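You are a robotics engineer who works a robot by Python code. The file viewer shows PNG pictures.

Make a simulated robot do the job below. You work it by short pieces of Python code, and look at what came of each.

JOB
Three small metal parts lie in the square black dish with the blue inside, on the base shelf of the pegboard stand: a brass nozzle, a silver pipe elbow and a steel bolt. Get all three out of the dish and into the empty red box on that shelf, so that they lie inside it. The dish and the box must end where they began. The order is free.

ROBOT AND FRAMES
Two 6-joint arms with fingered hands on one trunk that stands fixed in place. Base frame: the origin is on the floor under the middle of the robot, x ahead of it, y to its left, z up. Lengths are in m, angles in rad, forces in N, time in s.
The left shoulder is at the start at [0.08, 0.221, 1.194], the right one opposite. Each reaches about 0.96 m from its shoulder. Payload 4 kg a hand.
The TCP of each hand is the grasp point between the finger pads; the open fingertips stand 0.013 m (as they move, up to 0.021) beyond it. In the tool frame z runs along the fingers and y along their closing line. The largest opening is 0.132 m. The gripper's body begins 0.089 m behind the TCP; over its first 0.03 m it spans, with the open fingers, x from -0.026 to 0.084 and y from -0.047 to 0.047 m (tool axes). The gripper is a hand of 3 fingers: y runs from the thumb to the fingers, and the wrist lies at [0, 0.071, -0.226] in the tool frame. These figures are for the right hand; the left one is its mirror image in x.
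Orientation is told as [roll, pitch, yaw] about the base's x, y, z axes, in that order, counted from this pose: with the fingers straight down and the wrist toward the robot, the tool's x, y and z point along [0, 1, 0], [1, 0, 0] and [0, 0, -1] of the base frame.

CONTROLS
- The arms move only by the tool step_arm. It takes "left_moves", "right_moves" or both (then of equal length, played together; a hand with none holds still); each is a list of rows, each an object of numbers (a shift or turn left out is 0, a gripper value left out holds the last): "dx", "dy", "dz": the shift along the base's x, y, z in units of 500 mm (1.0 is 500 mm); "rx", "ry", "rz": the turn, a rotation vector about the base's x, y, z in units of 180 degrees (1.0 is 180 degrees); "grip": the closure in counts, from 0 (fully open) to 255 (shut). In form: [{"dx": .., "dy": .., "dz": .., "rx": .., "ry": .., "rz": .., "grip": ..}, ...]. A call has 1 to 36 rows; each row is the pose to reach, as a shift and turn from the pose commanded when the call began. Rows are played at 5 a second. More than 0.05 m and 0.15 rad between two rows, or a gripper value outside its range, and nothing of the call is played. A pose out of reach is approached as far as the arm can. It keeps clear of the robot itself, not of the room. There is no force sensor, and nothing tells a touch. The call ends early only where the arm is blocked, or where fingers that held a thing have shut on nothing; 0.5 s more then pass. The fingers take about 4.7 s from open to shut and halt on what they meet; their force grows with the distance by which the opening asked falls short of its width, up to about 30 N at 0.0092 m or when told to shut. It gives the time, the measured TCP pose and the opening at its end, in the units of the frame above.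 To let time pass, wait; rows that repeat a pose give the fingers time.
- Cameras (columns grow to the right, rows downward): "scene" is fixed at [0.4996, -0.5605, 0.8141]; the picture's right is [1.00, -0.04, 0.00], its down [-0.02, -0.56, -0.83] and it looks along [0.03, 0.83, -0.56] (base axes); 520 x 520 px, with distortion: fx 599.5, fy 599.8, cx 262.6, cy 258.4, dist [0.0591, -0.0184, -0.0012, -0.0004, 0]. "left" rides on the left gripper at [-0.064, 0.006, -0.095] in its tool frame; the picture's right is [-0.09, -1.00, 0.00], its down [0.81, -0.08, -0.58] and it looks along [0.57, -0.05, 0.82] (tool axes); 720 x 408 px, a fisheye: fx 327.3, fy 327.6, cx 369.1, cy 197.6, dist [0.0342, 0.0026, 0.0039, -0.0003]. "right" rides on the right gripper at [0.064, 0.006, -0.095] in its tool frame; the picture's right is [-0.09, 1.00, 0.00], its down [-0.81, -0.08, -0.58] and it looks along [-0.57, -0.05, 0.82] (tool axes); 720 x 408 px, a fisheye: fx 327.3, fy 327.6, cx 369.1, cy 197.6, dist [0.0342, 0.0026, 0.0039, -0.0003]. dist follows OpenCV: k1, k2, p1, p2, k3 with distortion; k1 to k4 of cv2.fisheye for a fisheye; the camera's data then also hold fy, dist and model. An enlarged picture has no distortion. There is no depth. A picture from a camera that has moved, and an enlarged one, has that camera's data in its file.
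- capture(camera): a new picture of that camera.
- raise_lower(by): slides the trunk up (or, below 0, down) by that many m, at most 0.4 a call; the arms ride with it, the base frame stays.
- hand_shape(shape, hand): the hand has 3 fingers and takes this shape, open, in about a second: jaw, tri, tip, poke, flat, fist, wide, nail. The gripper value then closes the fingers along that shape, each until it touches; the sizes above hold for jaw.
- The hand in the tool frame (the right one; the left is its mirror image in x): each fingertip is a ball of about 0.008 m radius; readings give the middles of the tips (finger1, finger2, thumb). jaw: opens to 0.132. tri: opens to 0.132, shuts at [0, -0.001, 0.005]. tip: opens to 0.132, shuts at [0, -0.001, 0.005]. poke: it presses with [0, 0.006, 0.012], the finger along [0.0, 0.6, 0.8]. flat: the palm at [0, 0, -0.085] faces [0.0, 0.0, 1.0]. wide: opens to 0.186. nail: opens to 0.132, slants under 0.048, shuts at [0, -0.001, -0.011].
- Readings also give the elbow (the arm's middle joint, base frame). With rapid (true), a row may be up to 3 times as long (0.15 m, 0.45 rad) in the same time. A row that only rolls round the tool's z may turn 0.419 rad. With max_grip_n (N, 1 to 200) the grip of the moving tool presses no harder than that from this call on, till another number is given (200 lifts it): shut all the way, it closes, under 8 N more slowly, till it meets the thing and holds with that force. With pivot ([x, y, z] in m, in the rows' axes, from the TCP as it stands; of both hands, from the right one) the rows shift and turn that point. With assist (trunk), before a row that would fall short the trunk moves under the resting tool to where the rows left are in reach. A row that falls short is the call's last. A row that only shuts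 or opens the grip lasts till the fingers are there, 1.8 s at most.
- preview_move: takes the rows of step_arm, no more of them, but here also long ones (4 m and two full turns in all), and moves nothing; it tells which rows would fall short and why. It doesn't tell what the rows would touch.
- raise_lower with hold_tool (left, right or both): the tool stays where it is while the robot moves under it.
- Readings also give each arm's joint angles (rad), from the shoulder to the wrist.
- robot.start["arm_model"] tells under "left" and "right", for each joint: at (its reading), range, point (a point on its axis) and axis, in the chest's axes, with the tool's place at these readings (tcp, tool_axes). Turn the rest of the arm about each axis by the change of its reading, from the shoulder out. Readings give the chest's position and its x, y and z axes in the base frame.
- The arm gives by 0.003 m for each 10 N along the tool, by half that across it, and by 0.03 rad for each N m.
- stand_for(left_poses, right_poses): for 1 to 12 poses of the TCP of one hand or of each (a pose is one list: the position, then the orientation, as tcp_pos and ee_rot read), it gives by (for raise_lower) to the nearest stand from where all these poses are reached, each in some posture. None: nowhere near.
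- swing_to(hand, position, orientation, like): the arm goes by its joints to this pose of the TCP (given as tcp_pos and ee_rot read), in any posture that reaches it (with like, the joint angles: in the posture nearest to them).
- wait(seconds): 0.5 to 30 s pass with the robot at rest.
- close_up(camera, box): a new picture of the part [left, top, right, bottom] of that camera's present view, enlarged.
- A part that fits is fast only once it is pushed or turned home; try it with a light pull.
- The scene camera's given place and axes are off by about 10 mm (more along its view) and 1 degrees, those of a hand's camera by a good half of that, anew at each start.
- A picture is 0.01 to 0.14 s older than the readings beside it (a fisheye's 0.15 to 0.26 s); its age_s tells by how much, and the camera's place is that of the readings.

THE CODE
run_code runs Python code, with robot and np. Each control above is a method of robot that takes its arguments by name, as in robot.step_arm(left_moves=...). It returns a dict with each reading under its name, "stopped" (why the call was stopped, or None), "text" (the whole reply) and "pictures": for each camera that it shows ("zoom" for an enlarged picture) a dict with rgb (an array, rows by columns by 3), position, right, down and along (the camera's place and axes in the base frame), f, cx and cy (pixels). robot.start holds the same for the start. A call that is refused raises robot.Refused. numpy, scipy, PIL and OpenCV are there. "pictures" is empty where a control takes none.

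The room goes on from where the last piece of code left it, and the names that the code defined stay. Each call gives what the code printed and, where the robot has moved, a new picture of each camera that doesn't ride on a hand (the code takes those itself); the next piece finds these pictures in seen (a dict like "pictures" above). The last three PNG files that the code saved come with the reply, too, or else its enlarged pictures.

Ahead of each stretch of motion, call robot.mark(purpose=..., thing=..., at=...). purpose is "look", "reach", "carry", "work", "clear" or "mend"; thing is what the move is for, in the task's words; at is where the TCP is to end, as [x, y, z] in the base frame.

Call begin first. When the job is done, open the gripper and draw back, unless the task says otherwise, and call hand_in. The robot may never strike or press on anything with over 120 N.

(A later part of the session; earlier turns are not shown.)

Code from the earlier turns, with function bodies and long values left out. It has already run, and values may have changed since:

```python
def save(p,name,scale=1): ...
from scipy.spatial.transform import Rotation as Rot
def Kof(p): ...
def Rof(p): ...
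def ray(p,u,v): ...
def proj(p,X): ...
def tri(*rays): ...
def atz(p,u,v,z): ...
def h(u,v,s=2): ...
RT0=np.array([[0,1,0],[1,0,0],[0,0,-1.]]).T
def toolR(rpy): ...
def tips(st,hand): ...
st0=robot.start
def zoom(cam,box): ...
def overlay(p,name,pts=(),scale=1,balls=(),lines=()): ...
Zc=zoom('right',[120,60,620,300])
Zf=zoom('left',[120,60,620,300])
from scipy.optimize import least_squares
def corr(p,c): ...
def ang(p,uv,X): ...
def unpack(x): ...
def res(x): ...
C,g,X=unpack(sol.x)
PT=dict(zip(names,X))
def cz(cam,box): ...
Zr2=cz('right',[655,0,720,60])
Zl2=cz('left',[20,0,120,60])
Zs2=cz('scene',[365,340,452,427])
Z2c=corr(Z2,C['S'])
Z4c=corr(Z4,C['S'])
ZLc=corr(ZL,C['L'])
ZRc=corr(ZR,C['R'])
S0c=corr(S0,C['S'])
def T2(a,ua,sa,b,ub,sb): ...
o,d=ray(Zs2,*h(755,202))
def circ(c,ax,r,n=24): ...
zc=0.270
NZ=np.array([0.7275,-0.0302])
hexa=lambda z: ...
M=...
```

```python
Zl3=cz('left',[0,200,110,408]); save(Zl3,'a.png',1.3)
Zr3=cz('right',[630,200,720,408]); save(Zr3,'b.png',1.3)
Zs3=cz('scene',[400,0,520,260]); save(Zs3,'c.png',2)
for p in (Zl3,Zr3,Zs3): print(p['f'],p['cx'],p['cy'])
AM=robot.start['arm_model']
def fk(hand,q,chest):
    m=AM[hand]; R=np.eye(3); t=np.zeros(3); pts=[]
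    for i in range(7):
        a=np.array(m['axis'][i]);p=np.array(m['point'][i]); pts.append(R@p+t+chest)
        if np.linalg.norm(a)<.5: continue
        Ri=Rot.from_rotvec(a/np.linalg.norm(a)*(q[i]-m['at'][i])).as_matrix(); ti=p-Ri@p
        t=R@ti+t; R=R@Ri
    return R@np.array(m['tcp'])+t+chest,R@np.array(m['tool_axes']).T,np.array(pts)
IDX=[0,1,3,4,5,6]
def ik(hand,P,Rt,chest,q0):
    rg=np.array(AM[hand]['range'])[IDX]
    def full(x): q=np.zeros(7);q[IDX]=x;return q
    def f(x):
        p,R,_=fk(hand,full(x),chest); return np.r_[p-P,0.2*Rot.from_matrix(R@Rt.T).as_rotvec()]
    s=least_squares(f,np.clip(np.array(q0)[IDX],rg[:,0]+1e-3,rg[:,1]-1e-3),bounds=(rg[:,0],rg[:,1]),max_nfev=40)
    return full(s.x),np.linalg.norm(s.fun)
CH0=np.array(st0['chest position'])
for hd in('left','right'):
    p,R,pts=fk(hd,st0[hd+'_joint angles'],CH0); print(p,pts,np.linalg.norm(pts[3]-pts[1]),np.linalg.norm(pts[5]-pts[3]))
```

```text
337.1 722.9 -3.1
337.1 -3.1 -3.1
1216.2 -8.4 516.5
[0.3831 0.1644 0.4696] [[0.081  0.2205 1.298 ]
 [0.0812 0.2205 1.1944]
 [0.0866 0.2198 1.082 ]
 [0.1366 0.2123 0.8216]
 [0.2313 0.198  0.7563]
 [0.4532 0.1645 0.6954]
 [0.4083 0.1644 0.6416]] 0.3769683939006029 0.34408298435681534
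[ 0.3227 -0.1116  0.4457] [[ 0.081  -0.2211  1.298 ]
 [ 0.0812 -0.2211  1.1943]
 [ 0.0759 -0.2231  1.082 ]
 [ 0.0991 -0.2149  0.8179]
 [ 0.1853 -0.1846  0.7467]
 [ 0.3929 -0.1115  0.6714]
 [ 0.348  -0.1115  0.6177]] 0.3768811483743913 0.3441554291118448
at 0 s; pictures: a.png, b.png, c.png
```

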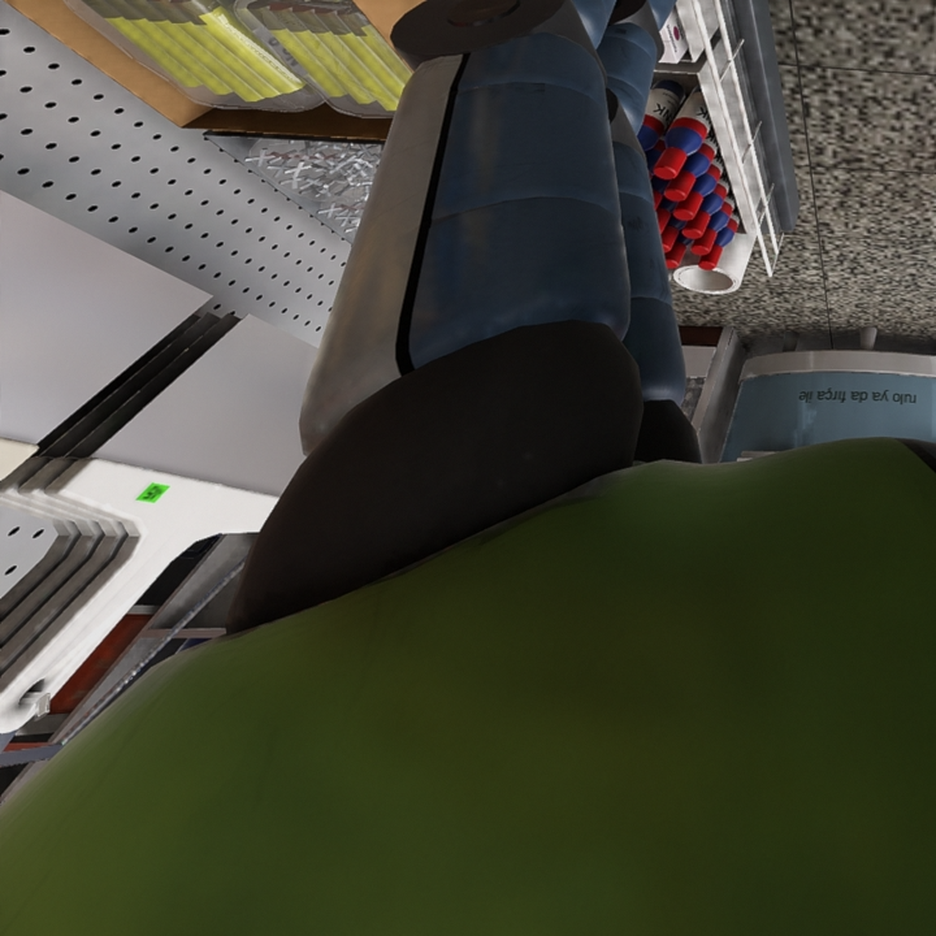

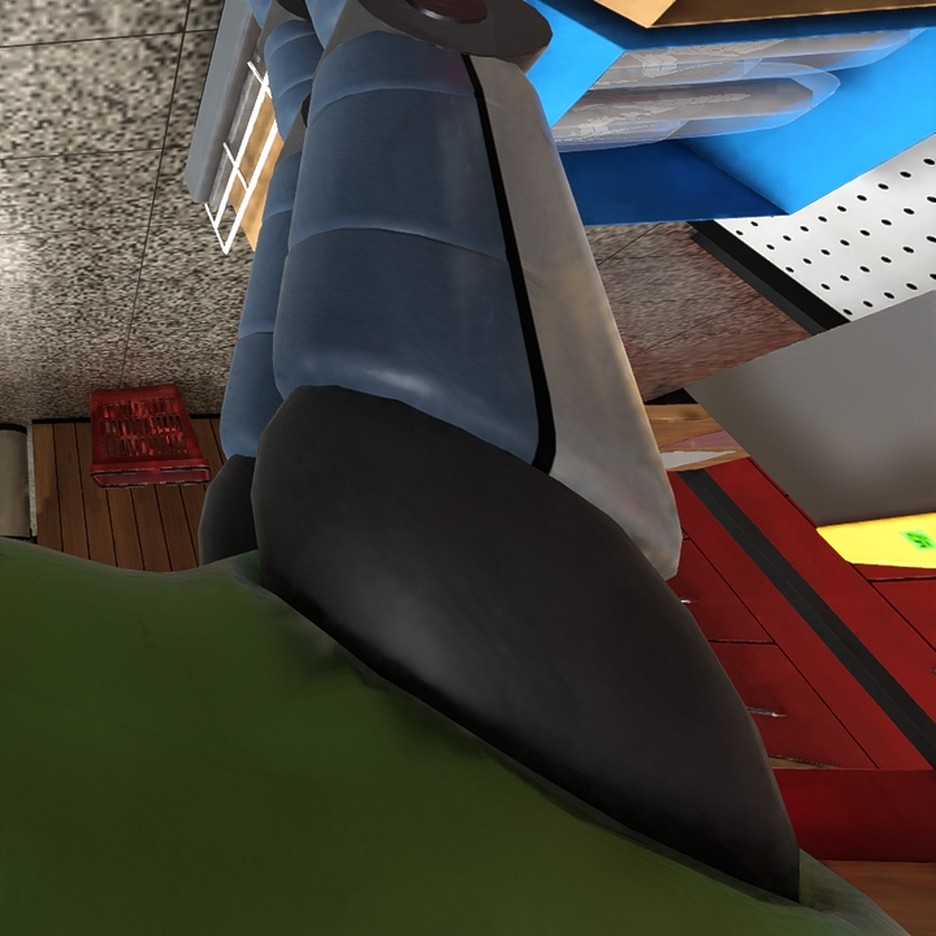

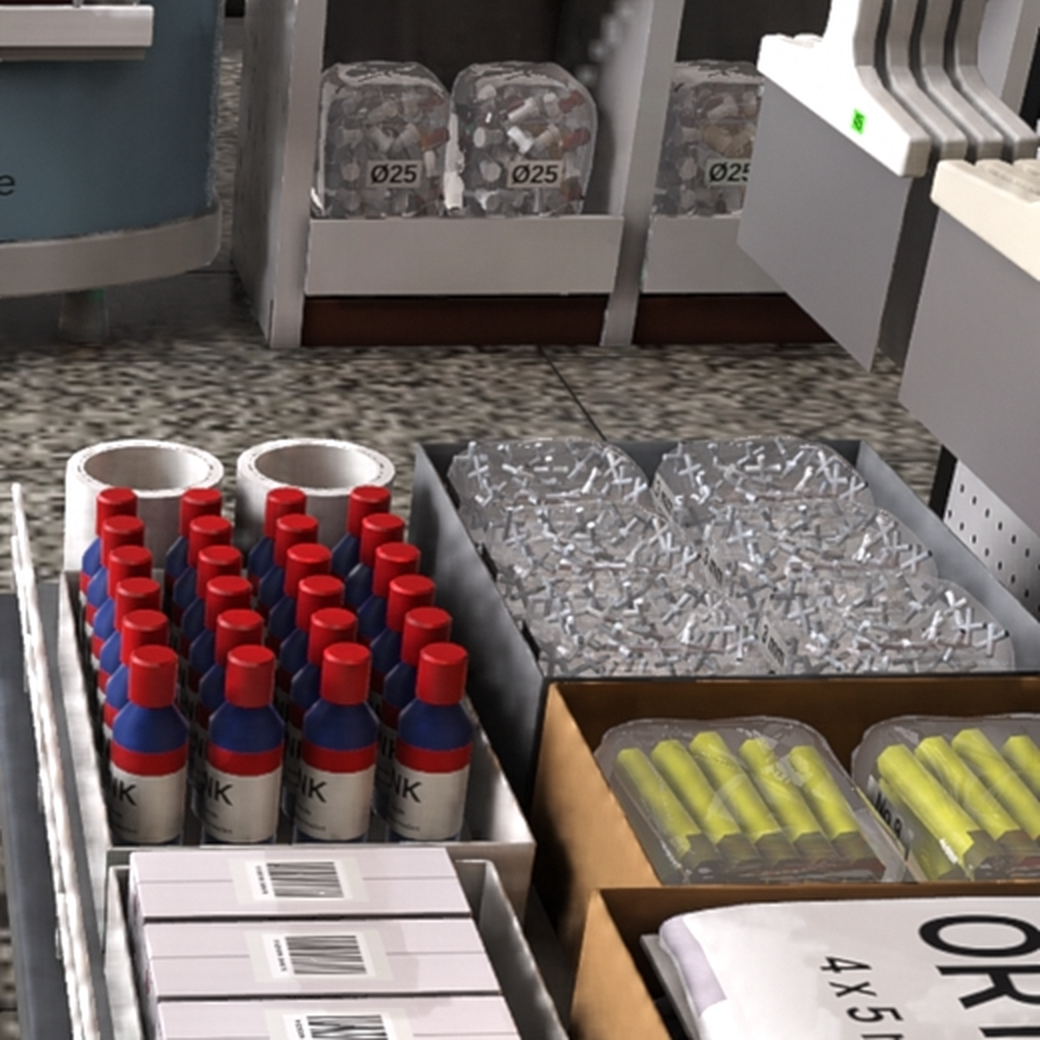

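```python
print('sticker',T2(Zs3,(858,122),2,Zl3,(153,493),1.3))
print('blade corner',T2(Zs3,(870,371),2,Zl3,(248,314),1.3),T2(Zs3,(899,402),2,Zl3,(213,298),1.3))
print('rear carton',T2(Z4c,(751,95),2,ZLc,(75,862),2))
print('white tray',T2(Z4c,(592,2),2,ZLc,(622,1282),2))
print('rail',T2(ZRc,(783,635),2,ZLc,(888,592),2))
o,d=ray(Zl3,*h(35,703,1.3)); print('peg',o+d*(0.95-o[0])/d[0])
def Rtool(pitch,yaw,tiltdir=0.0):
    # spin yaw about the vertical first, then lean the fingers forward (toward azimuth tiltdir) by pitch
    ax=np.array([np.sin(tiltdir),-np.cos(tiltdir),0])
    return Rot.from_rotvec(ax*pitch).as_matrix()@Rot.from_euler('z',yaw).as_matrix()@RT0
def bestik(hd,P,R,ch):
    best=None
    for q0 in ([0,0.8,0,0.8,0,-1.5,0],[0,0.8,0,0.8,1,-1.2,-1.2],[0,0.8,0,0.8,-1,-1.2,1.2],[0,0.8,0,0.8,1,-1.2,1.2],[0,0.8,0,0.8,-1,-1.2,-1.2]):
        q,e=ik(hd,np.array(P),R,ch,q0)
        if best is None or e<best[1]: best=(q,e)
        if e<1e-4: break
    return best
ch=CH0+[0,0,-0.40]
for hd in('right','left'):
  for nm,P in (('bolt',[.69,-.073,.262]),('noz',[.7275,-.03,.275]),('box',[.69,.147,.195])):
    for pit in (0,0.25,0.5):
        s_=''
        for yaw in (-2.36,-1.57,-0.8,0,0.8,1.57,2.36,3.14):
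            q,e=bestik(hd,P,Rtool(pit,yaw),ch); s_+=' %5.2f:%s'%(yaw,'ok(e%.2f,w%.2f)'%(q[3],q[5]) if e<1e-3 else '--%.3f        '%e)
        print(hd,nm,pit,s_)
```

```text
sticker (array([1.0131, 0.7454, 0.4993]), np.float64(0.0003))
blade corner (array([1.0202, 0.6794, 0.3882]), np.float64(0.0006)) (array([1.0224, 0.6408, 0.3867]), np.float64(0.0011))
rear carton (array([0.8009, 0.1028, 0.2853]), np.float64(0.0))
white tray (array([0.7889, 0.2312, 0.2295]), np.float64(0.0003))
rail (array([0.5875, 0.0151, 0.2297]), np.float64(0.0006))
peg [0.95   0.7363 0.5958]
right bolt 0  -2.36:ok(e1.14,w-1.11) -1.57:ok(e0.84,w-1.47) -0.80:--0.008          0.00:--0.025          0.80:--0.021          1.57:ok(e0.45,w-1.63)  2.36:ok(e0.99,w-1.32)  3.14:ok(e1.19,w-1.02)
right bolt 0.25  -2.36:ok(e1.34,w-0.91) -1.57:ok(e1.17,w-1.37) -0.80:ok(e0.90,w-1.75)  0.00:ok(e0.64,w-1.91)  0.80:ok(e0.68,w-1.88)  1.57:ok(e0.95,w-1.64)  2.36:ok(e1.21,w-1.20)  3.14:ok(e1.36,w-0.81)
right bolt 0.5  -2.36:ok(e1.44,w-0.65) -1.57:ok(e1.35,w-1.19) -0.80:ok(e1.21,w-1.62)  0.00:ok(e1.08,w-1.85)  0.80:ok(e1.06,w-1.81)  1.57:ok(e1.17,w-1.53)  2.36:ok(e1.32,w-1.06)  3.14:ok(e1.43,w-0.55)
right noz 0  -2.36:ok(e0.89,w-1.01) -1.57:ok(e0.31,w-1.26) -0.80:--0.031          0.00:--0.050          0.80:--0.047          1.57:--0.024          2.36:ok(e0.61,w-1.23)  3.14:ok(e0.94,w-0.95)
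right noz 0.25  -2.36:ok(e1.16,w-0.85) -1.57:ok(e0.94,w-1.28) -0.80:ok(e0.48,w-1.57)  0.00:--0.014          0.80:--0.013          1.57:ok(e0.52,w-1.54)  2.36:ok(e0.96,w-1.18)  3.14:ok(e1.17,w-0.79)
right noz 0.5  -2.36:ok(e1.29,w-0.61) -1.57:ok(e1.18,w-1.12) -0.80:ok(e0.98,w-1.53)  0.00:ok(e0.78,w-1.74)  0.80:ok(e0.73,w-1.72)  1.57:ok(e0.90,w-1.51)  2.36:ok(e1.11,w-1.07)  3.14:ok(e1.26,w-0.57)
right box 0  -2.36:--0.018         -1.57:--0.039         -0.80:--0.069          0.00:--0.092          0.80:--0.096          1.57:--0.080          2.36:--0.051          3.14:--0.024        
right box 0.25  -2.36:ok(e0.48,w-0.35) -1.57:--0.011         -0.80:--0.038          0.00:--0.062          0.80:--0.069          1.57:--0.057          2.36:--0.032          3.14:--0.005        
right box 0.5  -2.36:ok(e0.69,w0.19) -1.57:ok(e0.60,w-0.63) -0.80:--0.011          0.00:--0.034          0.80:--0.045          1.57:--0.041          2.36:--0.023          3.14:ok(e0.35,w-0.64)
left bolt 0  -2.36:--0.002         -1.57:--0.034         -0.80:--0.054          0.00:--0.053          0.80:--0.030          1.57:ok(e0.42,w-1.18)  2.36:ok(e0.87,w-0.92)  3.14:ok(e0.84,w-0.95)
left bolt 0.25  -2.36:ok(e0.78,w-1.25) -1.57:--0.008         -0.80:--0.023          0.00:--0.019          0.80:ok(e0.48,w-1.47)  1.57:ok(e0.94,w-1.15)  2.36:ok(e1.12,w-0.76)  3.14:ok(e1.07,w-0.83)
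left bolt 0.5  -2.36:ok(e0.94,w-1.19) -1.57:ok(e0.65,w-1.55) -0.80:ok(e0.48,w-1.66)  0.00:ok(e0.67,w-1.65)  0.80:ok(e0.96,w-1.42)  1.57:ok(e1.16,w-0.98)  2.36:ok(e1.23,w-0.51)  3.14:ok(e1.15,w-0.68)
left noz 0  -2.36:--0.006         -1.57:--0.039         -0.80:--0.060          0.00:--0.061          0.80:--0.040          1.57:--0.008          2.36:ok(e0.76,w-0.92)  3.14:ok(e0.77,w-0.91)
left noz 0.25  -2.36:ok(e0.76,w-1.18) -1.57:--0.011         -0.80:--0.028          0.00:--0.026          0.80:--0.005          1.57:ok(e0.83,w-1.18)  2.36:ok(e1.06,w-0.78)  3.14:ok(e1.04,w-0.78)
left noz 0.5  -2.36:ok(e0.94,w-1.11) -1.57:ok(e0.64,w-1.49) -0.80:ok(e0.35,w-1.59)  0.00:ok(e0.54,w-1.62)  0.80:ok(e0.86,w-1.45)  1.57:ok(e1.09,w-1.03)  2.36:ok(e1.20,w-0.54)  3.14:ok(e1.14,w-0.61)
left box 0  -2.36:ok(e0.86,w-1.11) -1.57:--0.005         -0.80:--0.031          0.00:--0.038          0.80:--0.024          1.57:ok(e0.48,w-1.34)  2.36:ok(e0.95,w-1.00)  3.14:ok(e1.05,w-0.83)
left box 0.25  -2.36:ok(e1.10,w-0.99) -1.57:ok(e0.83,w-1.44) -0.80:ok(e0.46,w-1.63)  0.00:--0.002          0.80:ok(e0.63,w-1.61)  1.57:ok(e0.96,w-1.30)  2.36:ok(e1.17,w-0.82)  3.14:ok(e1.22,w-0.60)
left box 0.5  -2.36:ok(e1.19,w-0.84) -1.57:ok(e1.06,w-1.33) -0.80:ok(e0.94,w-1.61)  0.00:ok(e0.92,w-1.68)  0.80:ok(e1.02,w-1.51)  1.57:ok(e1.16,w-1.14)  2.36:ok(e1.26,w-0.60)  3.14:ok(e1.27,w-0.31)
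at 0 s; pictures: none, as the robot has not moved
```

```python
Zfc=corr(Zf,C['L']);Zcc=corr(Zc,C['R'])
print('estop',T2(S0c,(8,615),2,Zfc,(1318,437),2))
for z in(0.27,0.30): print('base edge',atz(Zcc,*h(500,500),z),atz(Zcc,*h(380,0),z),atz(Zcc,*h(100,805),z),atz(Zcc,*h(580,450),0.03))
ch=CH0+[0,0,-0.40]
def Rl(yaw,lean): # lean about the closing axis, camera side goes up
    return Rtool(lean,yaw,yaw-np.pi/2)
qL=np.array(st0['left_joint angles']);qR=np.array(st0['right_joint angles'])
for lean in (0.1,0.15,0.2,0.25,0.3):
    print('elbow',lean,bestik('left',[.679,-.006,.270],Rl(np.pi/4,lean),ch))
    for yaw in (.785,1.2,1.57,2.36): print('   box',yaw,bestik('left',[.718,.15,.194],Rl(yaw,lean),ch))
for lean in (1.2,1.3,1.4): print('noz',lean,bestik('left',[.7275,-.03,.288],Rl(np.pi/2,lean),ch))
# poses held at both trunk heights
out=[]
for P in ([.5,.1,.47],[.55,.08,.5],[.58,.06,.54],[.6,.05,.58],[.45,.1,.47]):
  for yaw in (0.4,.785,1.2):
    for pit in (0.3,0.6,0.9,1.1):
        R=Rtool(pit,yaw,-0.4)
        q1,e1=ik('left',np.array(P),R,CH0,qL); q2,e2=ik('left',np.array(P),R,ch,q1)
        if e1<1e-3 and e2<1e-3: print(P,yaw,pit,q1,q2)
```

```text
estop (array([0.1591, 0.1332, 0.2693]), np.float64(0.003))
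base edge [ 0.2474 -0.1133  0.27  ] [0.251  0.0101 0.27  ] [ 0.0271 -0.2259  0.27  ] [ 0.2328 -0.142   0.03  ]
base edge [ 0.2568 -0.1066  0.3   ] [0.26   0.0028 0.3   ] [ 0.0614 -0.2065  0.3   ] [ 0.2328 -0.142   0.03  ]
elbow 0.1 (array([-0.2491,  0.944 ,  0.    ,  0.4068,  0.6367, -1.6622,  0.9557]), np.float64(1.416141277314302e-11))
   box 0.785 (array([-0.012 ,  0.9437,  0.    ,  0.211 ,  0.5362, -1.5104,  0.6313]), np.float64(0.03256482970636335))
   box 1.2 (array([ 0.0019,  0.9303,  0.    ,  0.211 ,  0.6903, -1.3493,  0.9315]), np.float64(0.015594338090948446))
   box 1.57 (array([ 0.0003,  0.8724,  0.    ,  0.3095,  0.7597, -1.2045,  1.2416]), np.float64(8.507045806890065e-09))
   box 2.36 (array([-0.0644,  0.5814,  0.    ,  0.8524,  0.491 , -0.8857,  2.1811]), np.float64(6.130336629532394e-13))
elbow 0.15 (array([-0.2402,  0.8588,  0.    ,  0.5698,  0.6616, -1.6981,  0.9663]), np.float64(1.779815266869012e-13))
   box 0.785 (array([-0.0004,  0.9383,  0.    ,  0.211 ,  0.5621, -1.5029,  0.5935]), np.float64(0.028511080361469796))
   box 1.2 (array([ 0.0093,  0.9242,  0.    ,  0.211 ,  0.7119, -1.3375,  0.8927]), np.float64(0.009964738966474703))
   box 1.57 (array([ 0.0003,  0.7531,  0.    ,  0.5389,  0.745 , -1.2484,  1.2852]), np.float64(4.840258475898875e-11))
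   box 2.36 (array([-0.0793,  0.5523,  0.    ,  0.8976,  0.4469, -0.8622,  2.1943]), np.float64(5.994653390510177e-14))
elbow 0.2 (array([-0.2311,  0.8005,  0.    ,  0.6749,  0.6856, -1.7089,  0.9593]), np.float64(7.997388386222798e-11))
   box 0.785 (array([ 0.0116,  0.9323,  0.    ,  0.211 ,  0.589 , -1.4958,  0.554 ]), np.float64(0.024718429935642265))
   box 1.2 (array([ 0.0173,  0.9175,  0.    ,  0.211 ,  0.7351, -1.3259,  0.8515]), np.float64(0.004532649544505973))
   box 1.57 (array([ 0.0003,  0.6851,  0.    ,  0.659 ,  0.7446, -1.2501,  1.2868]), np.float64(2.389136846532676e-08))
   box 2.36 (array([-0.0945,  0.5257,  0.    ,  0.9362,  0.4021, -0.8359,  2.2069]), np.float64(6.190962762569859e-14))
elbow 0.25 (array([-0.2218,  0.7528,  0.    ,  0.756 ,  0.7093, -1.7093,  0.9448]), np.float64(3.0581357118772914e-14))
   box 0.785 (array([ 0.0238,  0.9257,  0.    ,  0.211 ,  0.6168, -1.4891,  0.5129]), np.float64(0.02120679512645326))
   box 1.2 (array([ 0.0255,  0.8609,  0.    ,  0.3133,  0.7514, -1.351 ,  0.8447]), np.float64(4.5550394625014844e-09))
   box 1.57 (array([ 0.0003,  0.6309,  0.    ,  0.7485,  0.748 , -1.2393,  1.2762]), np.float64(3.863030979208252e-08))
   box 2.36 (array([-0.11  ,  0.5013,  0.    ,  0.969 ,  0.3562, -0.8073,  2.2198]), np.float64(3.3696630664290144e-12))
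elbow 0.3 (array([-0.2124,  0.7113,  0.    ,  0.8226,  0.733 , -1.7035,  0.9254]), np.float64(4.118335342684575e-09))
   box 0.785 (array([ 0.0363,  0.9186,  0.    ,  0.211 ,  0.6454, -1.4828,  0.4702]), np.float64(0.017996550725504327))
   box 1.2 (array([ 0.0325,  0.7584,  0.    ,  0.5048,  0.7632, -1.3914,  0.865 ]), np.float64(6.377462233965631e-09))
   box 1.57 (array([ 0.0003,  0.5843,  0.    ,  0.8206,  0.754 , -1.2214,  1.2584]), np.float64(2.95509870619333e-13))
   box 2.36 (array([-0.1256,  0.4788,  0.    ,  0.9964,  0.3088, -0.7766,  2.2337]), np.float64(5.990269586354683e-11))
noz 1.2 (array([-0.3919,  0.265 ,  0.    ,  1.2015,  1.0538, -0.3789,  0.6966]), np.float64(6.977009828009973e-10))
noz 1.3 (array([-0.3978,  0.2611,  0.    ,  1.1429,  1.4128, -0.3158,  0.2759]), np.float64(1.0801812415879739e-12))
noz 1.4 (array([-0.402 ,  0.2693,  0.    ,  1.0643,  1.8801, -0.3162, -0.2539]), np.float64(5.161851291251323e-10))
[0.5, 0.1, 0.47] 0.4 1.1 [-0.0158 -0.116   0.      1.1709  0.8663 -0.9224 -0.3579] [-0.0156 -0.1206  0.      2.4159  0.6882 -1.8677  0.4955]
[0.5, 0.1, 0.47] 0.785 0.9 [ 0.0071 -0.0823  0.      1.1893  0.9516 -1.0979  0.0184] [ 0.0072 -0.0324  0.      2.3784  0.8805 -1.918   0.9775]
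[0.5, 0.1, 0.47] 0.785 1.1 [ 0.0493 -0.0832  0.      1.0637  1.1781 -1.0159 -0.3352] [ 0.0494 -0.166   0.      2.3887  0.9156 -1.7092  0.7467]
[0.5, 0.1, 0.47] 1.2 0.6 [-0.0161 -0.0372  0.      1.2227  0.9812 -1.1649  0.5859] [-0.0159  0.0901  0.      2.324   0.9526 -1.9272  1.5748]
[0.5, 0.1, 0.47] 1.2 0.9 [ 0.0489 -0.0777  0.      1.1048  1.2777 -1.0799  0.0981] [ 0.049  -0.1114  0.      2.3799  1.0117 -1.6596  1.2401]
[0.5, 0.1, 0.47] 1.2 1.1 [ 0.0889 -0.043   0.      0.9195  1.5064 -1.1054 -0.2839] [ 0.0889 -0.2311  0.      2.3615  1.1087 -1.4855  0.9747]
[0.55, 0.08, 0.5] 0.4 1.1 [-0.0751 -0.0309  0.      1.1865  0.8117 -0.9503 -0.2209] [-0.0748  0.0662  0.      2.3202  0.6768 -1.9116  0.5907]
[0.55, 0.08, 0.5] 0.785 0.9 [-0.0517  0.0091  0.      1.1912  0.9215 -1.1099  0.1381] [-0.0515  0.1472  0.      2.2722  0.8684 -1.9341  1.0651]
[0.55, 0.08, 0.5] 0.785 1.1 [-0.021  -0.0081  0.      1.0921  1.1393 -1.002  -0.1946] [-0.0207  0.0164  0.      2.3048  0.8868 -1.7283  0.8584]
[0.55, 0.08, 0.5] 1.2 0.6 [-0.0669  0.0653  0.      1.2026  0.9579 -1.1721  0.6893] [-0.0667  0.2624  0.      2.2005  0.9358 -1.9292  1.6376]
[0.55, 0.08, 0.5] 1.2 0.9 [-0.0187  0.0032  0.      1.1228  1.2479 -1.0531  0.2263] [-0.0185  0.0691  0.      2.2878  0.9754 -1.6661  1.3417]
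[0.55, 0.08, 0.5] 1.2 1.1 [ 0.0101  0.0185  0.      0.9687  1.4917 -1.0502 -0.1535] [ 0.0102 -0.0529  0.      2.2918  1.0522 -1.4799  1.1012]
[0.58, 0.06, 0.54] 0.4 1.1 [-0.1248  0.0025  0.      1.2794  0.7467 -1.0074 -0.074 ] [-0.1244  0.2205  0.      2.2696  0.674  -1.9724  0.6871]
[0.58, 0.06, 0.54] 0.785 0.9 [-0.1004  0.0478  0.      1.2737  0.8778 -1.149   0.2751] [-0.1001  0.2969  0.      2.213   0.866  -1.9695  1.1608]
[0.58, 0.06, 0.54] 0.785 1.1 [-0.0762  0.0133  0.      1.2026  1.0733 -1.016  -0.0285] [-0.0759  0.1662  0.      2.2656  0.8666 -1.7696  0.9696]
[0.58, 0.06, 0.54] 1.2 0.6 [-0.1108  0.1143  0.      1.2667  0.9218 -1.2045  0.8147] [-0.1105  0.4078  0.      2.1266  0.929  -1.9508  1.7159]
[0.58, 0.06, 0.54] 1.2 0.9 [-0.0723  0.0305  0.      1.2233  1.1894 -1.0504  0.3842] [-0.0721  0.218   0.      2.2416  0.9471 -1.6955  1.447 ]
[0.58, 0.06, 0.54] 1.2 1.1 [-0.0497  0.0237  0.      1.1058  1.433  -1.0136  0.0178] [-0.0494  0.092   0.      2.266   1.0025 -1.5033  1.2265]
[0.6, 0.05, 0.58] 0.785 1.1 [-0.0989  0.0241  0.      1.3166  1.0098 -1.0603  0.1093] [-0.0986  0.2949  0.      2.238   0.8685 -1.8245  1.0579]
[0.6, 0.05, 0.58] 1.2 0.6 [-0.1287  0.1466  0.      1.3458  0.8894 -1.2594  0.9193] [-0.1284  0.5316  0.      2.0708  0.9393 -1.9834  1.7815]
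[0.6, 0.05, 0.58] 1.2 0.9 [-0.0946  0.0461  0.      1.3297  1.1283 -1.0796  0.5218] [-0.0943  0.3458  0.      2.2081  0.9417 -1.7402  1.532 ]
[0.6, 0.05, 0.58] 1.2 1.1 [-0.0746  0.0223  0.      1.2387  1.3588 -1.0137  0.1753] [-0.0743  0.2176  0.      2.2498  0.9795 -1.5494  1.3273]
[0.45, 0.1, 0.47] 0.4 1.1 [-0.0194 -0.242   0.      1.2839  0.8742 -0.9116 -0.368 ] [-0.0191 -0.2628  0.      2.5411  0.6834 -1.8529  0.4865]
[0.45, 0.1, 0.47] 0.785 0.9 [ 0.0085 -0.2114  0.      1.3109  0.9545 -1.0946  0.0107] [ 0.0087 -0.1648  0.      2.5115  0.8815 -1.9193  0.9774]
[0.45, 0.1, 0.47] 0.785 1.1 [ 0.0605 -0.211   0.      1.1833  1.1787 -1.0213 -0.3483] [ 0.0606 -0.3116  0.      2.5091  0.9189 -1.701   0.721 ]
[0.45, 0.1, 0.47] 1.2 0.6 [-0.019  -0.1699  0.      1.3551  0.9818 -1.1626  0.5874] [-0.0188 -0.029   0.      2.4667  0.9582 -1.9393  1.5966]
[0.45, 0.1, 0.47] 1.2 0.9 [ 0.0594 -0.2064  0.      1.2264  1.2772 -1.0865  0.0875] [ 0.0595 -0.2516  0.      2.5057  1.0169 -1.6588  1.2234]
[0.45, 0.1, 0.47] 1.2 1.1 [ 0.11   -0.1742  0.      1.0494  1.4941 -1.1215 -0.2867] [ 0.1098 -0.3802  0.      2.4743  1.123  -1.4857  0.9341]
at 0 s; pictures: none, as the robot has not moved
```

```python
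from scipy.optimize import minimize
from scipy.interpolate import CubicSpline, PchipInterpolator
from scipy.spatial.transform import Slerp
def angd(A,B): return np.linalg.norm(Rot.from_matrix(A@B.T).as_rotvec())
def rpy(R): return Rot.from_matrix(R@RT0.T).as_euler('xyz')
Pst=np.array(st0['left_tcp_pos']); Rel=Rl(np.pi/4,0.2); Phov=np.array([.675,-.0096,.27])-0.06*Rel[:,2]
print('hover',bestik('left',Phov,Rel,ch))
def full(x): q=np.zeros(7);q[IDX]=x;return q
def cost(x):
    p,R,_=fk('left',full(x[:6]),CH0)
    return np.linalg.norm(p-Pst)+np.linalg.norm(p-Phov)+0.15*(angd(R,RT0)+angd(R,Rel))
def eq(x):
    p,R,_=fk('left',full(x[:6]),CH0);p2,R2,_=fk('left',full(x[6:]),ch)
    return np.r_[p-p2,Rot.from_matrix(R@R2.T).as_rotvec()]
bd=[(-1.8,1.8),(-1,2),(0.65,2.45),(-2.8,2.8),(-1.9,1.9),(-2.9,2.9)]*2
s_=minimize(cost,np.r_[-0.0161,-0.0372,1.2227,0.9812,-1.1649,0.5859,-0.0159,0.0901,2.324,0.9526,-1.9,1.5748],bounds=bd,constraints=[{'type':'eq','fun':eq}],method='SLSQP',options={'maxiter':300})
p,R,pts=fk('left',full(s_.x[6:]),ch); print(s_.x,p,rpy(R),R[:,2],angd(R,RT0),angd(R,Rel),angd(RT0,Rel),pts)
Phold,Rhold=p,R
for pit in(0.2,0.3,0.4):
    q,e=ik('right',np.array([.41,-.22,.56]),Rtool(pit,0),CH0,qR); print(pit,q,e,fk('right',q,ch)[2][[3,5]])
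print('bumper',T2(ZRc,(690,78),2,ZLc,(1163,1055),2),T2(Z4c,(20,338),2,ZLc,(1163,1055),2))
```

```text
hover (array([-0.228 ,  0.7185,  0.    ,  0.9973,  0.7219, -1.8946,  1.1166]), np.float64(1.7515093329709895e-10))
[-0.2225  0.223   0.65    0.8707 -0.8889  0.3218 -0.222   0.0514  2.1346
  0.6785 -1.9     1.2183] [0.5086 0.0529 0.3838] [-0.5365 -0.2314  0.9262] [ 0.527  -0.1496 -0.8366] 1.0288458536834182 0.41815972847492444 0.8091794133681343 [[0.081  0.2205 0.898 ]
 [0.0812 0.2205 0.7944]
 [0.0871 0.2193 0.682 ]
 [0.1375 0.208  0.4219]
 [0.246  0.1835 0.4542]
 [0.431  0.1417 0.5888]
 [0.433  0.0986 0.5336]]
0.2 [-0.0032 -0.1269  0.      1.7168  0.0017 -2.0071  0.0037] 0.01911328038738036 [[ 0.072  -0.2211  0.4175]
 [ 0.4148 -0.22    0.3867]]
0.3 [-0.0033 -0.1438  0.      1.7587  0.0015 -2.0071  0.0037] 0.0017534234752712187 [[ 0.0656 -0.2211  0.4177]
 [ 0.409  -0.22    0.3955]]
0.4 [-0.0035 -0.2014  0.      1.8112  0.0012 -1.9097  0.0038] 9.360360829574236e-09 [[ 0.044  -0.2212  0.4193]
 [ 0.3873 -0.22    0.3953]]
bumper (array([0.5598, 0.1239, 0.1694]), np.float64(0.0028)) (array([0.5642, 0.1264, 0.1606]), np.float64(0.0032))
at 0 s; pictures: none, as the robot has not moved
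```

```python
CMD={'left':[np.array(st0['left_tcp_pos']),RT0.copy(),0.],'right':[np.array(st0['right_tcp_pos']),RT0.copy(),0.]}
def gc(op): return float(np.clip(255*(1-op/0.132),0,255))
def ease(n):
    t=np.arange(1,n+1)/n; return 0.5-0.5*np.cos(np.pi*t)
def path(hand,wps,n=None,v=0.03,w=0.11,ts=None):
    """wps: list of (P,R or None,grip or None); smooth path from the commanded pose"""
    P0,R0,g0=CMD[hand]; Ps=[P0];Rs=[R0];gs=[g0]
    for P,R,g_ in wps:
        Ps.append(np.array(P,float));Rs.append(Rs[-1] if R is None else R);gs.append(gs[-1] if g_ is None else g_)
    d=[max(np.linalg.norm(Ps[i+1]-Ps[i])/v,angd(Rs[i+1],Rs[i])/w,abs(gs[i+1]-gs[i])/14,1e-3) for i in range(len(wps))]
    if ts is not None: d=[max(a,b) for a,b in zip(d,ts)]
    u=np.r_[0,np.cumsum(d)]
    if n is None: n=int(min(36,max(2,np.ceil(u[-1]*1.6))))
    Y=np.c_[np.array(Ps),np.array([Rot.from_matrix(R@R0.T).as_rotvec() for R in Rs]),gs]
    Yi=PchipInterpolator(u/u[-1],Y)(ease(n))
    return [(y[:3],Rot.from_rotvec(y[3:6]).as_matrix()@R0,float(np.clip(y[6],0,255))) for y in Yi]
def rows(hand,pth):
    P0,R0,g0=CMD[hand]; out=[]
    for P,R,g_ in pth:
        d=(P-P0)/0.5; rv=Rot.from_matrix(R@R0.T).as_rotvec()/np.pi
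        out.append(dict(dx=float(d[0]),dy=float(d[1]),dz=float(d[2]),rx=float(rv[0]),ry=float(rv[1]),rz=float(rv[2]),grip=float(g_)))
    return out
def steps(hand,pth):
    a=[tuple(CMD[hand])]+pth
    return len(pth),max(np.linalg.norm(a[i+1][0]-a[i][0]) for i in range(len(pth))),max(angd(a[i+1][1],a[i][1]) for i in range(len(pth)))
def play(left=None,right=None,**kw):
    global ST
    a={}
    if left: a['left_moves']=rows('left',left)
    if right: a['right_moves']=rows('right',right)
    ST=robot.step_arm(**a,**kw)
    if left: CMD['left']=list(left[-1])
    if right: CMD['right']=list(right[-1])
    print(ST['text']); print('stopped',ST['stopped'],'| cmd',CMD['left'][0],rpy(CMD['left'][1]))
    return ST
pl=path('left',[(Phold,Rhold,gc(0.066))],n=15); pr=path('right',[([.41,-.22,.56],Rtool(0.4,0),None)],n=15)
print(steps('left',pl),steps('right',pr))
print(robot.preview_move(left_moves=rows('left',pl),right_moves=rows('right',pr))['text'])
```

```text
(15, np.float64(0.019691383912594212), np.float64(0.10754367602482481)) (15, np.float64(0.019060285907365998), np.float64(0.041811385307061306))
every row is in reach
left fingertips at the last pose, as now bent (base frame): [[0.561, 0.103, 0.403], [0.546, 0.118, 0.391], [0.466, -0.005, 0.364]]
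right fingertips at the last pose, as now bent (base frame): [[0.479, -0.209, 0.585], [0.479, -0.233, 0.585], [0.342, -0.221, 0.528]]
at 0 s; pictures: scene
```

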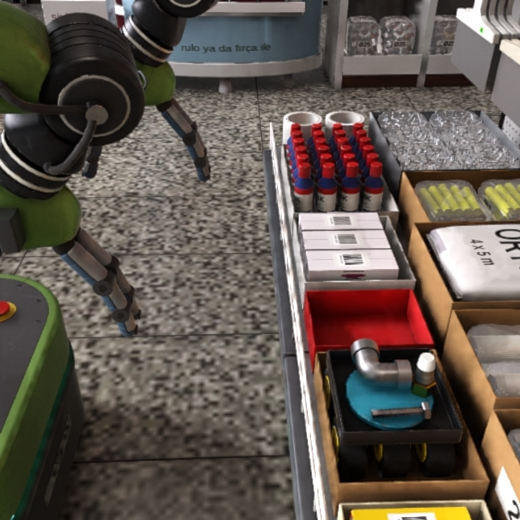

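```python
robot.mark(purpose='reach',thing='silver pipe elbow',at=[0.675,-0.0096,0.27])
play(pl,pr)
T=tips(ST,'left'); print(T)
u=proj(S0c,np.array(ST['left_tcp_pos'])); 
Zt=cz('scene',[u[0]-95,u[1]-110,u[0]+55,u[1]+40]); overlay(Zt,'a.png',balls=[(t,0.008) for t in T],scale=2)
ST1=ST
```

```text
clock: 4.3
left_tcp_pos: [0.5082, 0.0536, 0.3846]
left_ee_rot: [-0.533, -0.23, 0.929]
left_opening: 0.0656
left_shape: jaw
left_fingertips: [[-0.012, 0.0406, 0.0053], [0.0123, 0.0412, 0.0044], [0.0003, -0.042, 0.0041]]
left_joint angles: [-0.22, 0.216, 0.0, 0.668, 0.86, -0.899, 0.335]
left_elbow: [0.1958, 0.1938, 0.8361]
right_tcp_pos: [0.4096, -0.2209, 0.5598]
right_ee_rot: [-0.001, -0.399, 0.006]
right_opening: 0.1319
right_shape: jaw
right_fingertips: [[0.0126, 0.0737, 0.0053], [-0.0115, 0.0735, 0.0052], [-0.0001, -0.075, 0.0043]]
right_joint angles: [-0.002, -0.199, 0.0, 1.815, -0.002, -1.915, -0.002]
right_elbow: [0.0434, -0.2194, 0.8205]
left joints allow a turn about the tool's z of: [4.189, -1.571]
right joints allow a turn about the tool's z of: [2.793, -2.793]
trunk travel left (down, up): [-0.446, 0.394]
chest position: [0.0032, -0.0006, 1.1941]
chest axes: [[1.0, 0.0, -0.0017], [0.0, 1.0, 0.0002], [0.0017, -0.0002, 1.0]]
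stopped None | cmd [0.5086 0.0529 0.3838] [-0.5365 -0.2314  0.9262]
[[0.5421 0.0772 0.3953]
 [0.5269 0.0926 0.3842]
 [0.4857 0.0204 0.3714]]
at 4 s; pictures: scene, a.png
```

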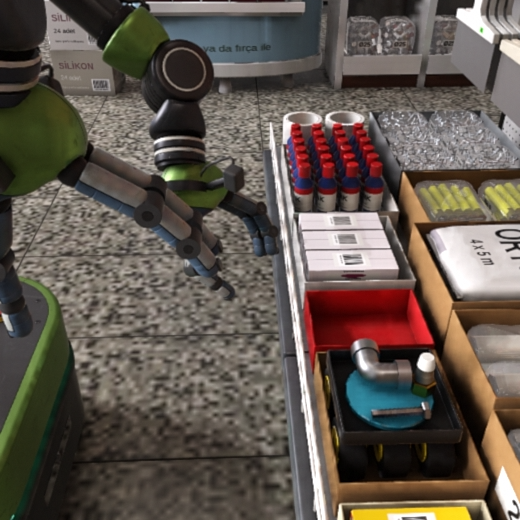

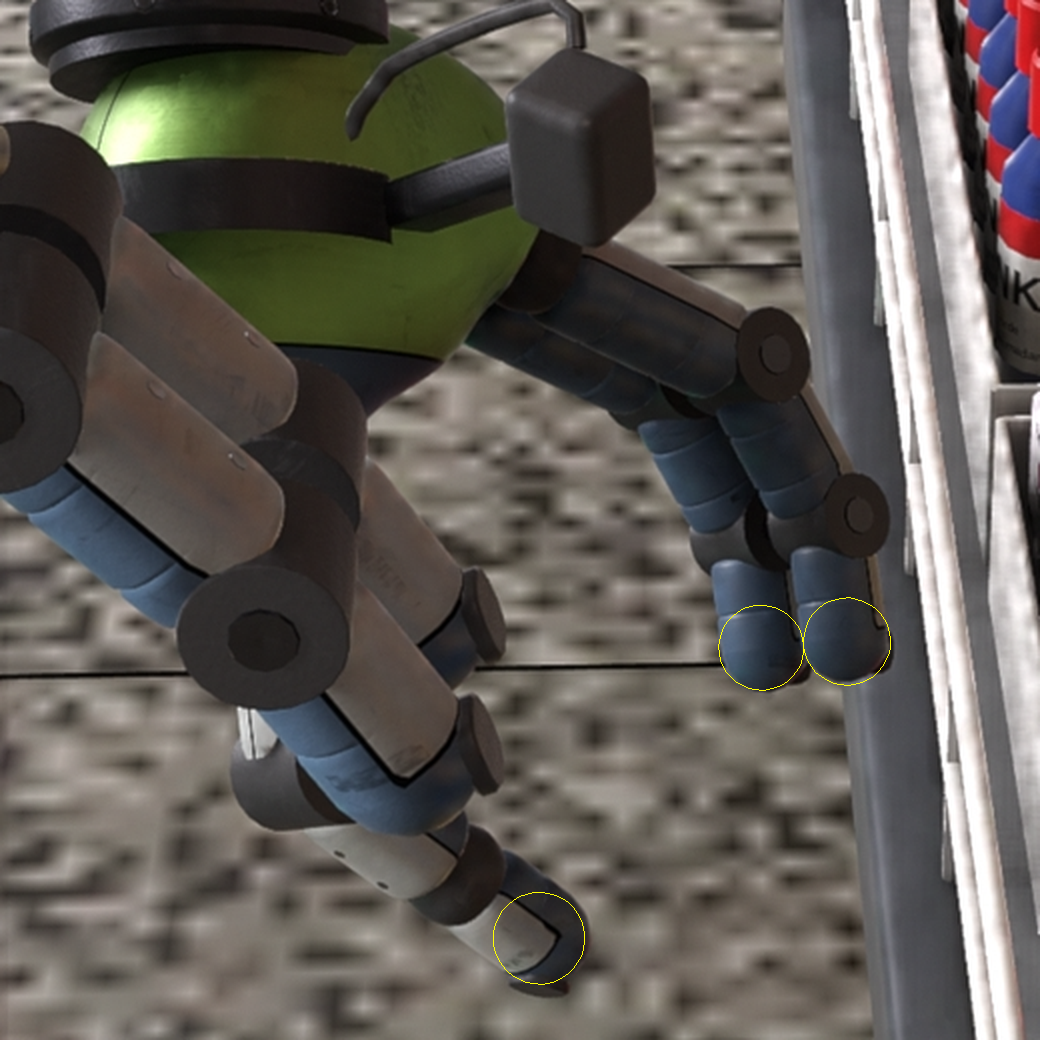

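```python
robot.mark(purpose='reach',thing='silver pipe elbow',at=[0.675,-0.0096,0.27])
ST=robot.raise_lower(by=-0.40,hold_tool='left'); print(ST['text'],ST['stopped'])
T=tips(ST,'left'); u=proj(S0c,np.array(ST['left_tcp_pos'])); 
Zt=cz('scene',[u[0]-95,u[1]-110,u[0]+55,u[1]+40]); overlay(Zt,'a.png',balls=[(t,0.008) for t in T],scale=2)
ST2=ST
L1=corr(robot.capture(camera='left')['pictures']['left'],C['L']); overlay(L1,'b.png',balls=[(t,0.008) for t in T],lines=M,scale=2)
```

```text
clock: 10.8
left_tcp_pos: [0.5083, 0.0534, 0.3851]
left_ee_rot: [-0.533, -0.23, 0.929]
left_opening: 0.0656
left_shape: jaw
left_fingertips: [[-0.012, 0.0406, 0.0053], [0.0123, 0.0412, 0.0044], [0.0003, -0.042, 0.0041]]
left_joint angles: [-0.22, 0.056, 0.0, 2.136, 0.679, -1.908, 1.222]
left_elbow: [0.1373, 0.2096, 0.4216]
right_tcp_pos: [0.4102, -0.2204, 0.1608]
right_ee_rot: [-0.001, -0.399, 0.006]
right_opening: 0.1319
right_shape: jaw
right_fingertips: [[0.0126, 0.0737, 0.0053], [-0.0115, 0.0735, 0.0052], [-0.0001, -0.075, 0.0043]]
right_joint angles: [-0.002, -0.199, 0.0, 1.815, -0.002, -1.915, -0.003]
right_elbow: [0.0416, -0.2213, 0.4157]
trunk travel left (down, up): [-0.046, 0.794]
chest position: [0.0015, -0.0007, 0.7947]
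chest axes: [[1.0, 0.0, -0.0015], [0.0, 1.0, 0.0002], [0.0015, -0.0002, 1.0]] None
at 11 s; pictures: scene, a.png, b.png
```

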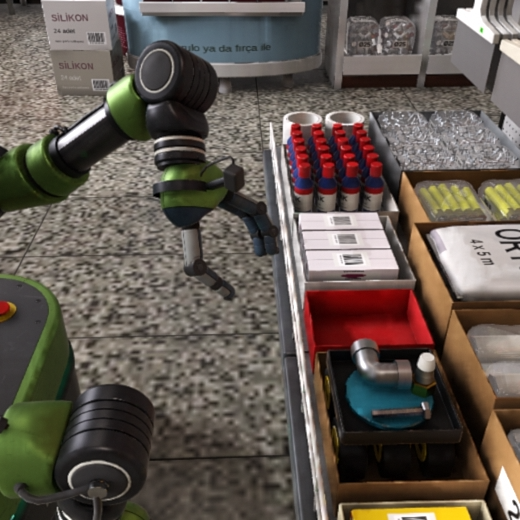

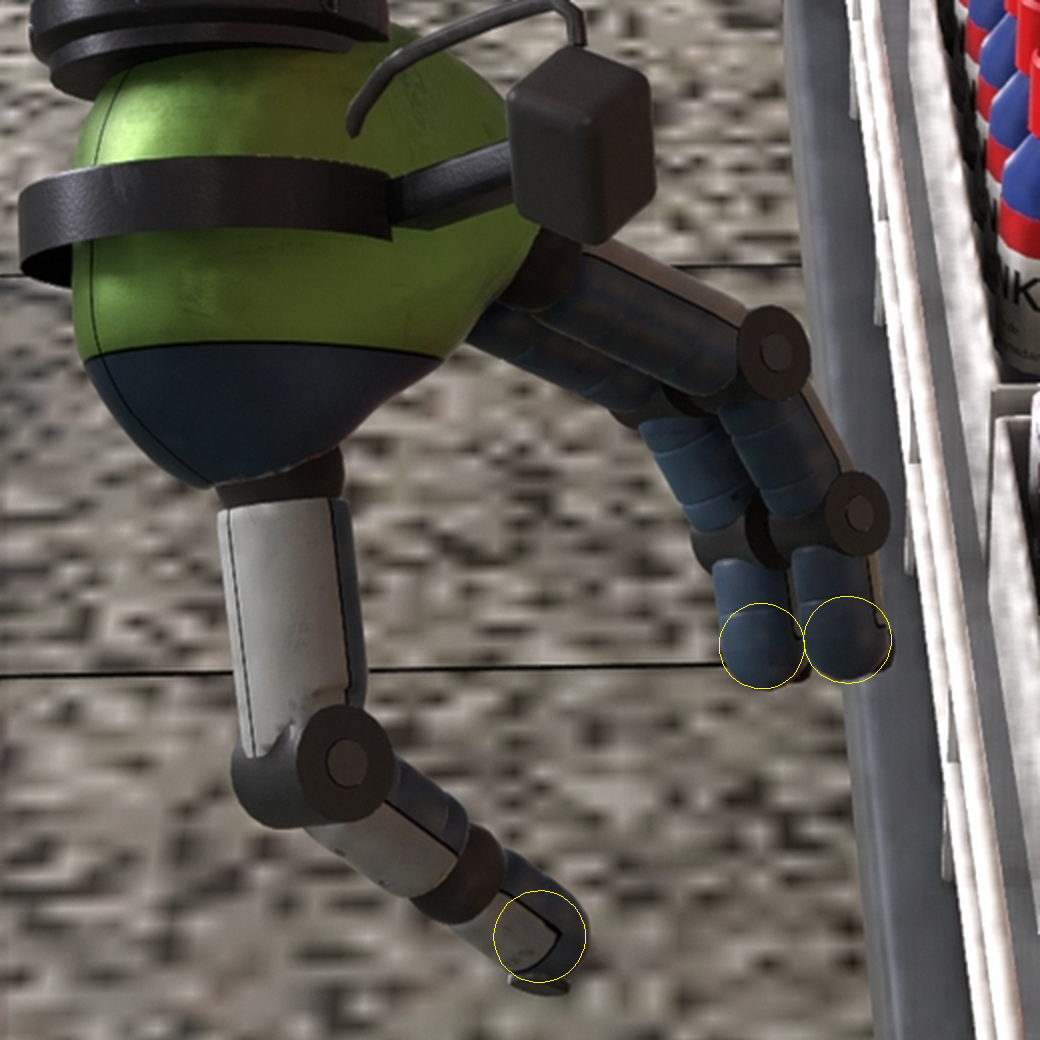

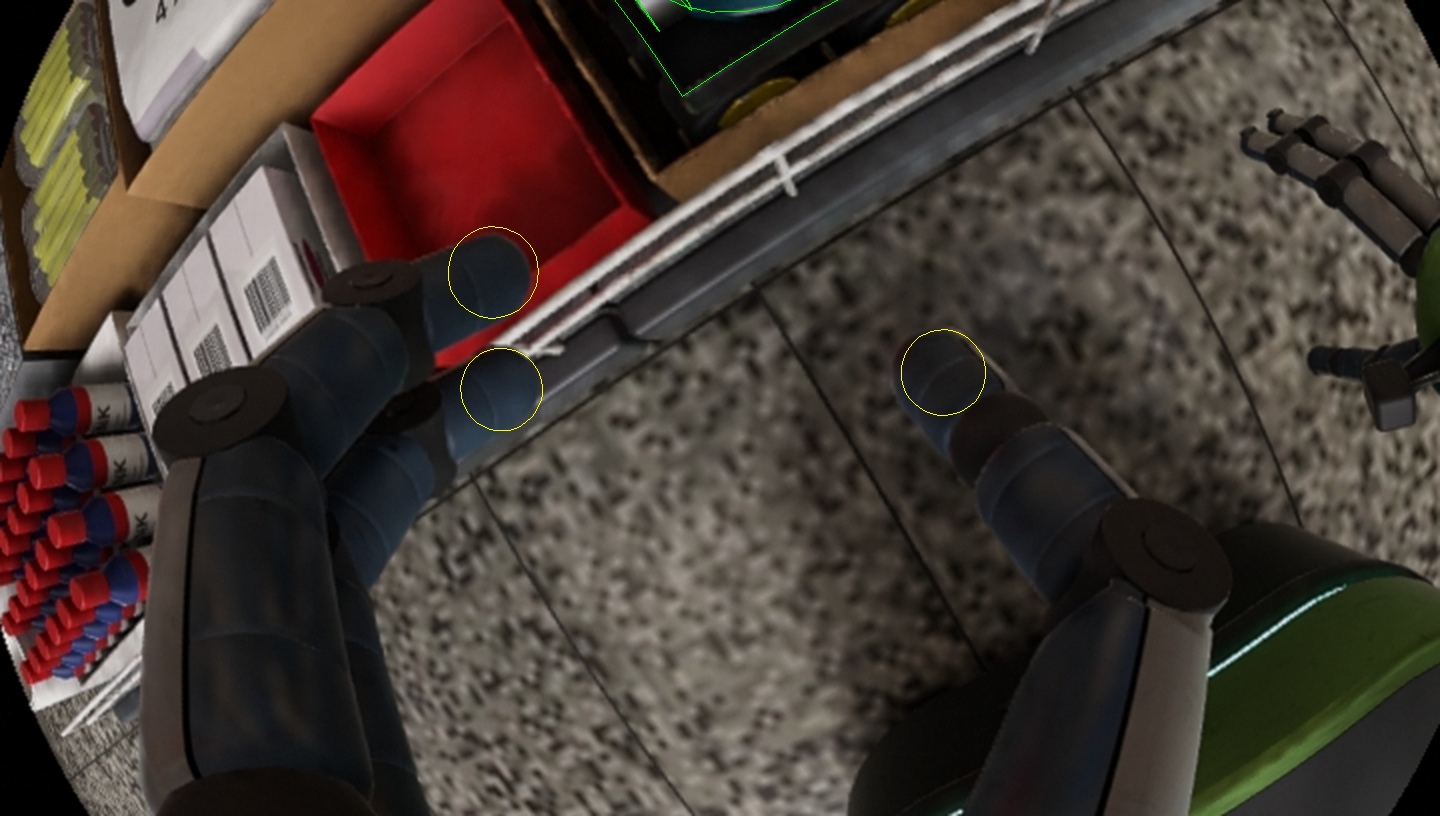

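```python
def totool(st,X): return toolR(st['left_ee_rot']).T@(np.array(X)-st['left_tcp_pos'])
for nm,a,b in [('pip',(777,352),(217,405)),('dip',(860,512),(368,283)),('tpip',(347,763),(1170,548))]:
    X_,e=T2(Zt,a,2,L1,b,2); print(nm,totool(ST,X_),e)
CMD['right'][0]=CMD['right'][0]+[0,0,-0.4]
Pel=np.array([.675,-.0096,.270]); Phov=Pel-0.05*Rel[:,2]
pl=path('left',[([.62,.014,.352],Slerp([0,1],Rot.from_matrix([Rhold,Rel]))(0.72).as_matrix(),None),(Phov,Rel,None)])
print(steps('left',pl))
q=np.array(ST['left_joint angles'])
for P,R,_ in pl:
    q,e=ik('left',P,R,ch,q); print(P,q,round(e,4))
pv=robot.preview_move(left_moves=rows('left',pl))['text']; print(pv)
if pv.startswith('every row'):
    robot.mark(purpose='reach',thing='silver pipe elbow',at=list(map(float,Pel)))
    play(pl)
    def look(extra=(),w=75):
        global ZS,LH,ZH
        T=tips(ST,'left'); u=proj(S0c,np.array(ST['left_tcp_pos'])); B=[(t,0.008) for t in T]
        ZS=cz('scene',[u[0]-w,u[1]-w,u[0]+w,u[1]+w]); overlay(ZS,'a.png',balls=B,scale=2)
        ZH=cz('left',[230,10,510,290]); overlay(ZH,'b.png',balls=B,lines=list(extra),scale=1.5)
    look(M)
```

```text
pip [-0.0192  0.0582 -0.0466] 0.0002
dip [-0.018   0.0548 -0.0127] 0.0001
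tpip [-0.0092 -0.058  -0.0483] 0.0002
(10, np.float64(0.028067664638106987), np.float64(0.06687463617981705))
[0.513  0.0514 0.3835] [-0.2219  0.0704  0.      2.114   0.6831 -1.9093  1.2239] 0.0
[0.5256 0.0469 0.382 ] [-0.222   0.1235  0.      2.052   0.6956 -1.932   1.2372] 0.0
[0.5449 0.0402 0.3783] [-0.2224  0.2008  0.      1.9499  0.7118 -1.9571  1.25  ] 0.0
[0.5684 0.032  0.3719] [-0.2232  0.2916  0.      1.8121  0.7265 -1.9742  1.2535] 0.0
[0.5936 0.0232 0.363 ] [-0.2245  0.388   0.      1.6477  0.7357 -1.9779  1.2432] 0.0
[0.6178 0.0148 0.353 ] [-0.226   0.4845  0.      1.4686  0.7381 -1.968   1.2194] 0.0
[0.6388 0.0075 0.3416] [-0.2275  0.5739  0.      1.2881  0.7336 -1.9438  1.1833] 0.0
[0.6547 0.002  0.33  ] [-0.2287  0.6495  0.      1.1239  0.7251 -1.91    1.1415] 0.0
[ 0.6646 -0.0014  0.3219] [-0.2295  0.7038  0.      1.0037  0.7179 -1.8805  1.108 ] 0.0
[ 0.668  -0.0026  0.319 ] [-0.2297  0.7242  0.      0.9586  0.715  -1.8686  1.095 ] 0.0
every row is in reach
left fingertips at the last pose, as now bent (base frame): [[0.705, 0.019, 0.317], [0.689, 0.035, 0.312], [0.638, -0.031, 0.316]]
clock: 13.3
left_tcp_pos: [0.6678, -0.0016, 0.3192]
left_ee_rot: [-0.2, 0.0, 0.782]
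left_opening: 0.0656
left_shape: jaw
left_fingertips: [[-0.012, 0.0406, 0.0053], [0.0123, 0.0412, 0.0044], [0.0003, -0.042, 0.0041]]
left_joint angles: [-0.229, 0.721, 0.0, 0.974, 0.716, -1.878, 1.096]
left_elbow: [0.3521, 0.1586, 0.5386]
right_tcp_pos: [0.4101, -0.2205, 0.1603]
right_ee_rot: [-0.001, -0.399, 0.006]
right_opening: 0.1319
right_shape: jaw
right_fingertips: [[0.0126, 0.0737, 0.0053], [-0.0115, 0.0735, 0.0052], [-0.0001, -0.075, 0.0043]]
right_joint angles: [-0.002, -0.199, 0.0, 1.815, -0.002, -1.913, -0.003]
right_elbow: [0.0416, -0.2213, 0.4157]
left joints allow a turn about the tool's z of: [0.349, -1.92]
trunk travel left (down, up): [-0.046, 0.794]
chest position: [0.0023, -0.0004, 0.7949]
chest axes: [[1.0, 0.0, -0.0024], [0.0, 1.0, 0.0004], [0.0024, -0.0004, 1.0]]
stopped None | cmd [ 0.668  -0.0026  0.319 ] [-0.2     0.      0.7854]
at 13 s; pictures: scene, a.png, b.png
```

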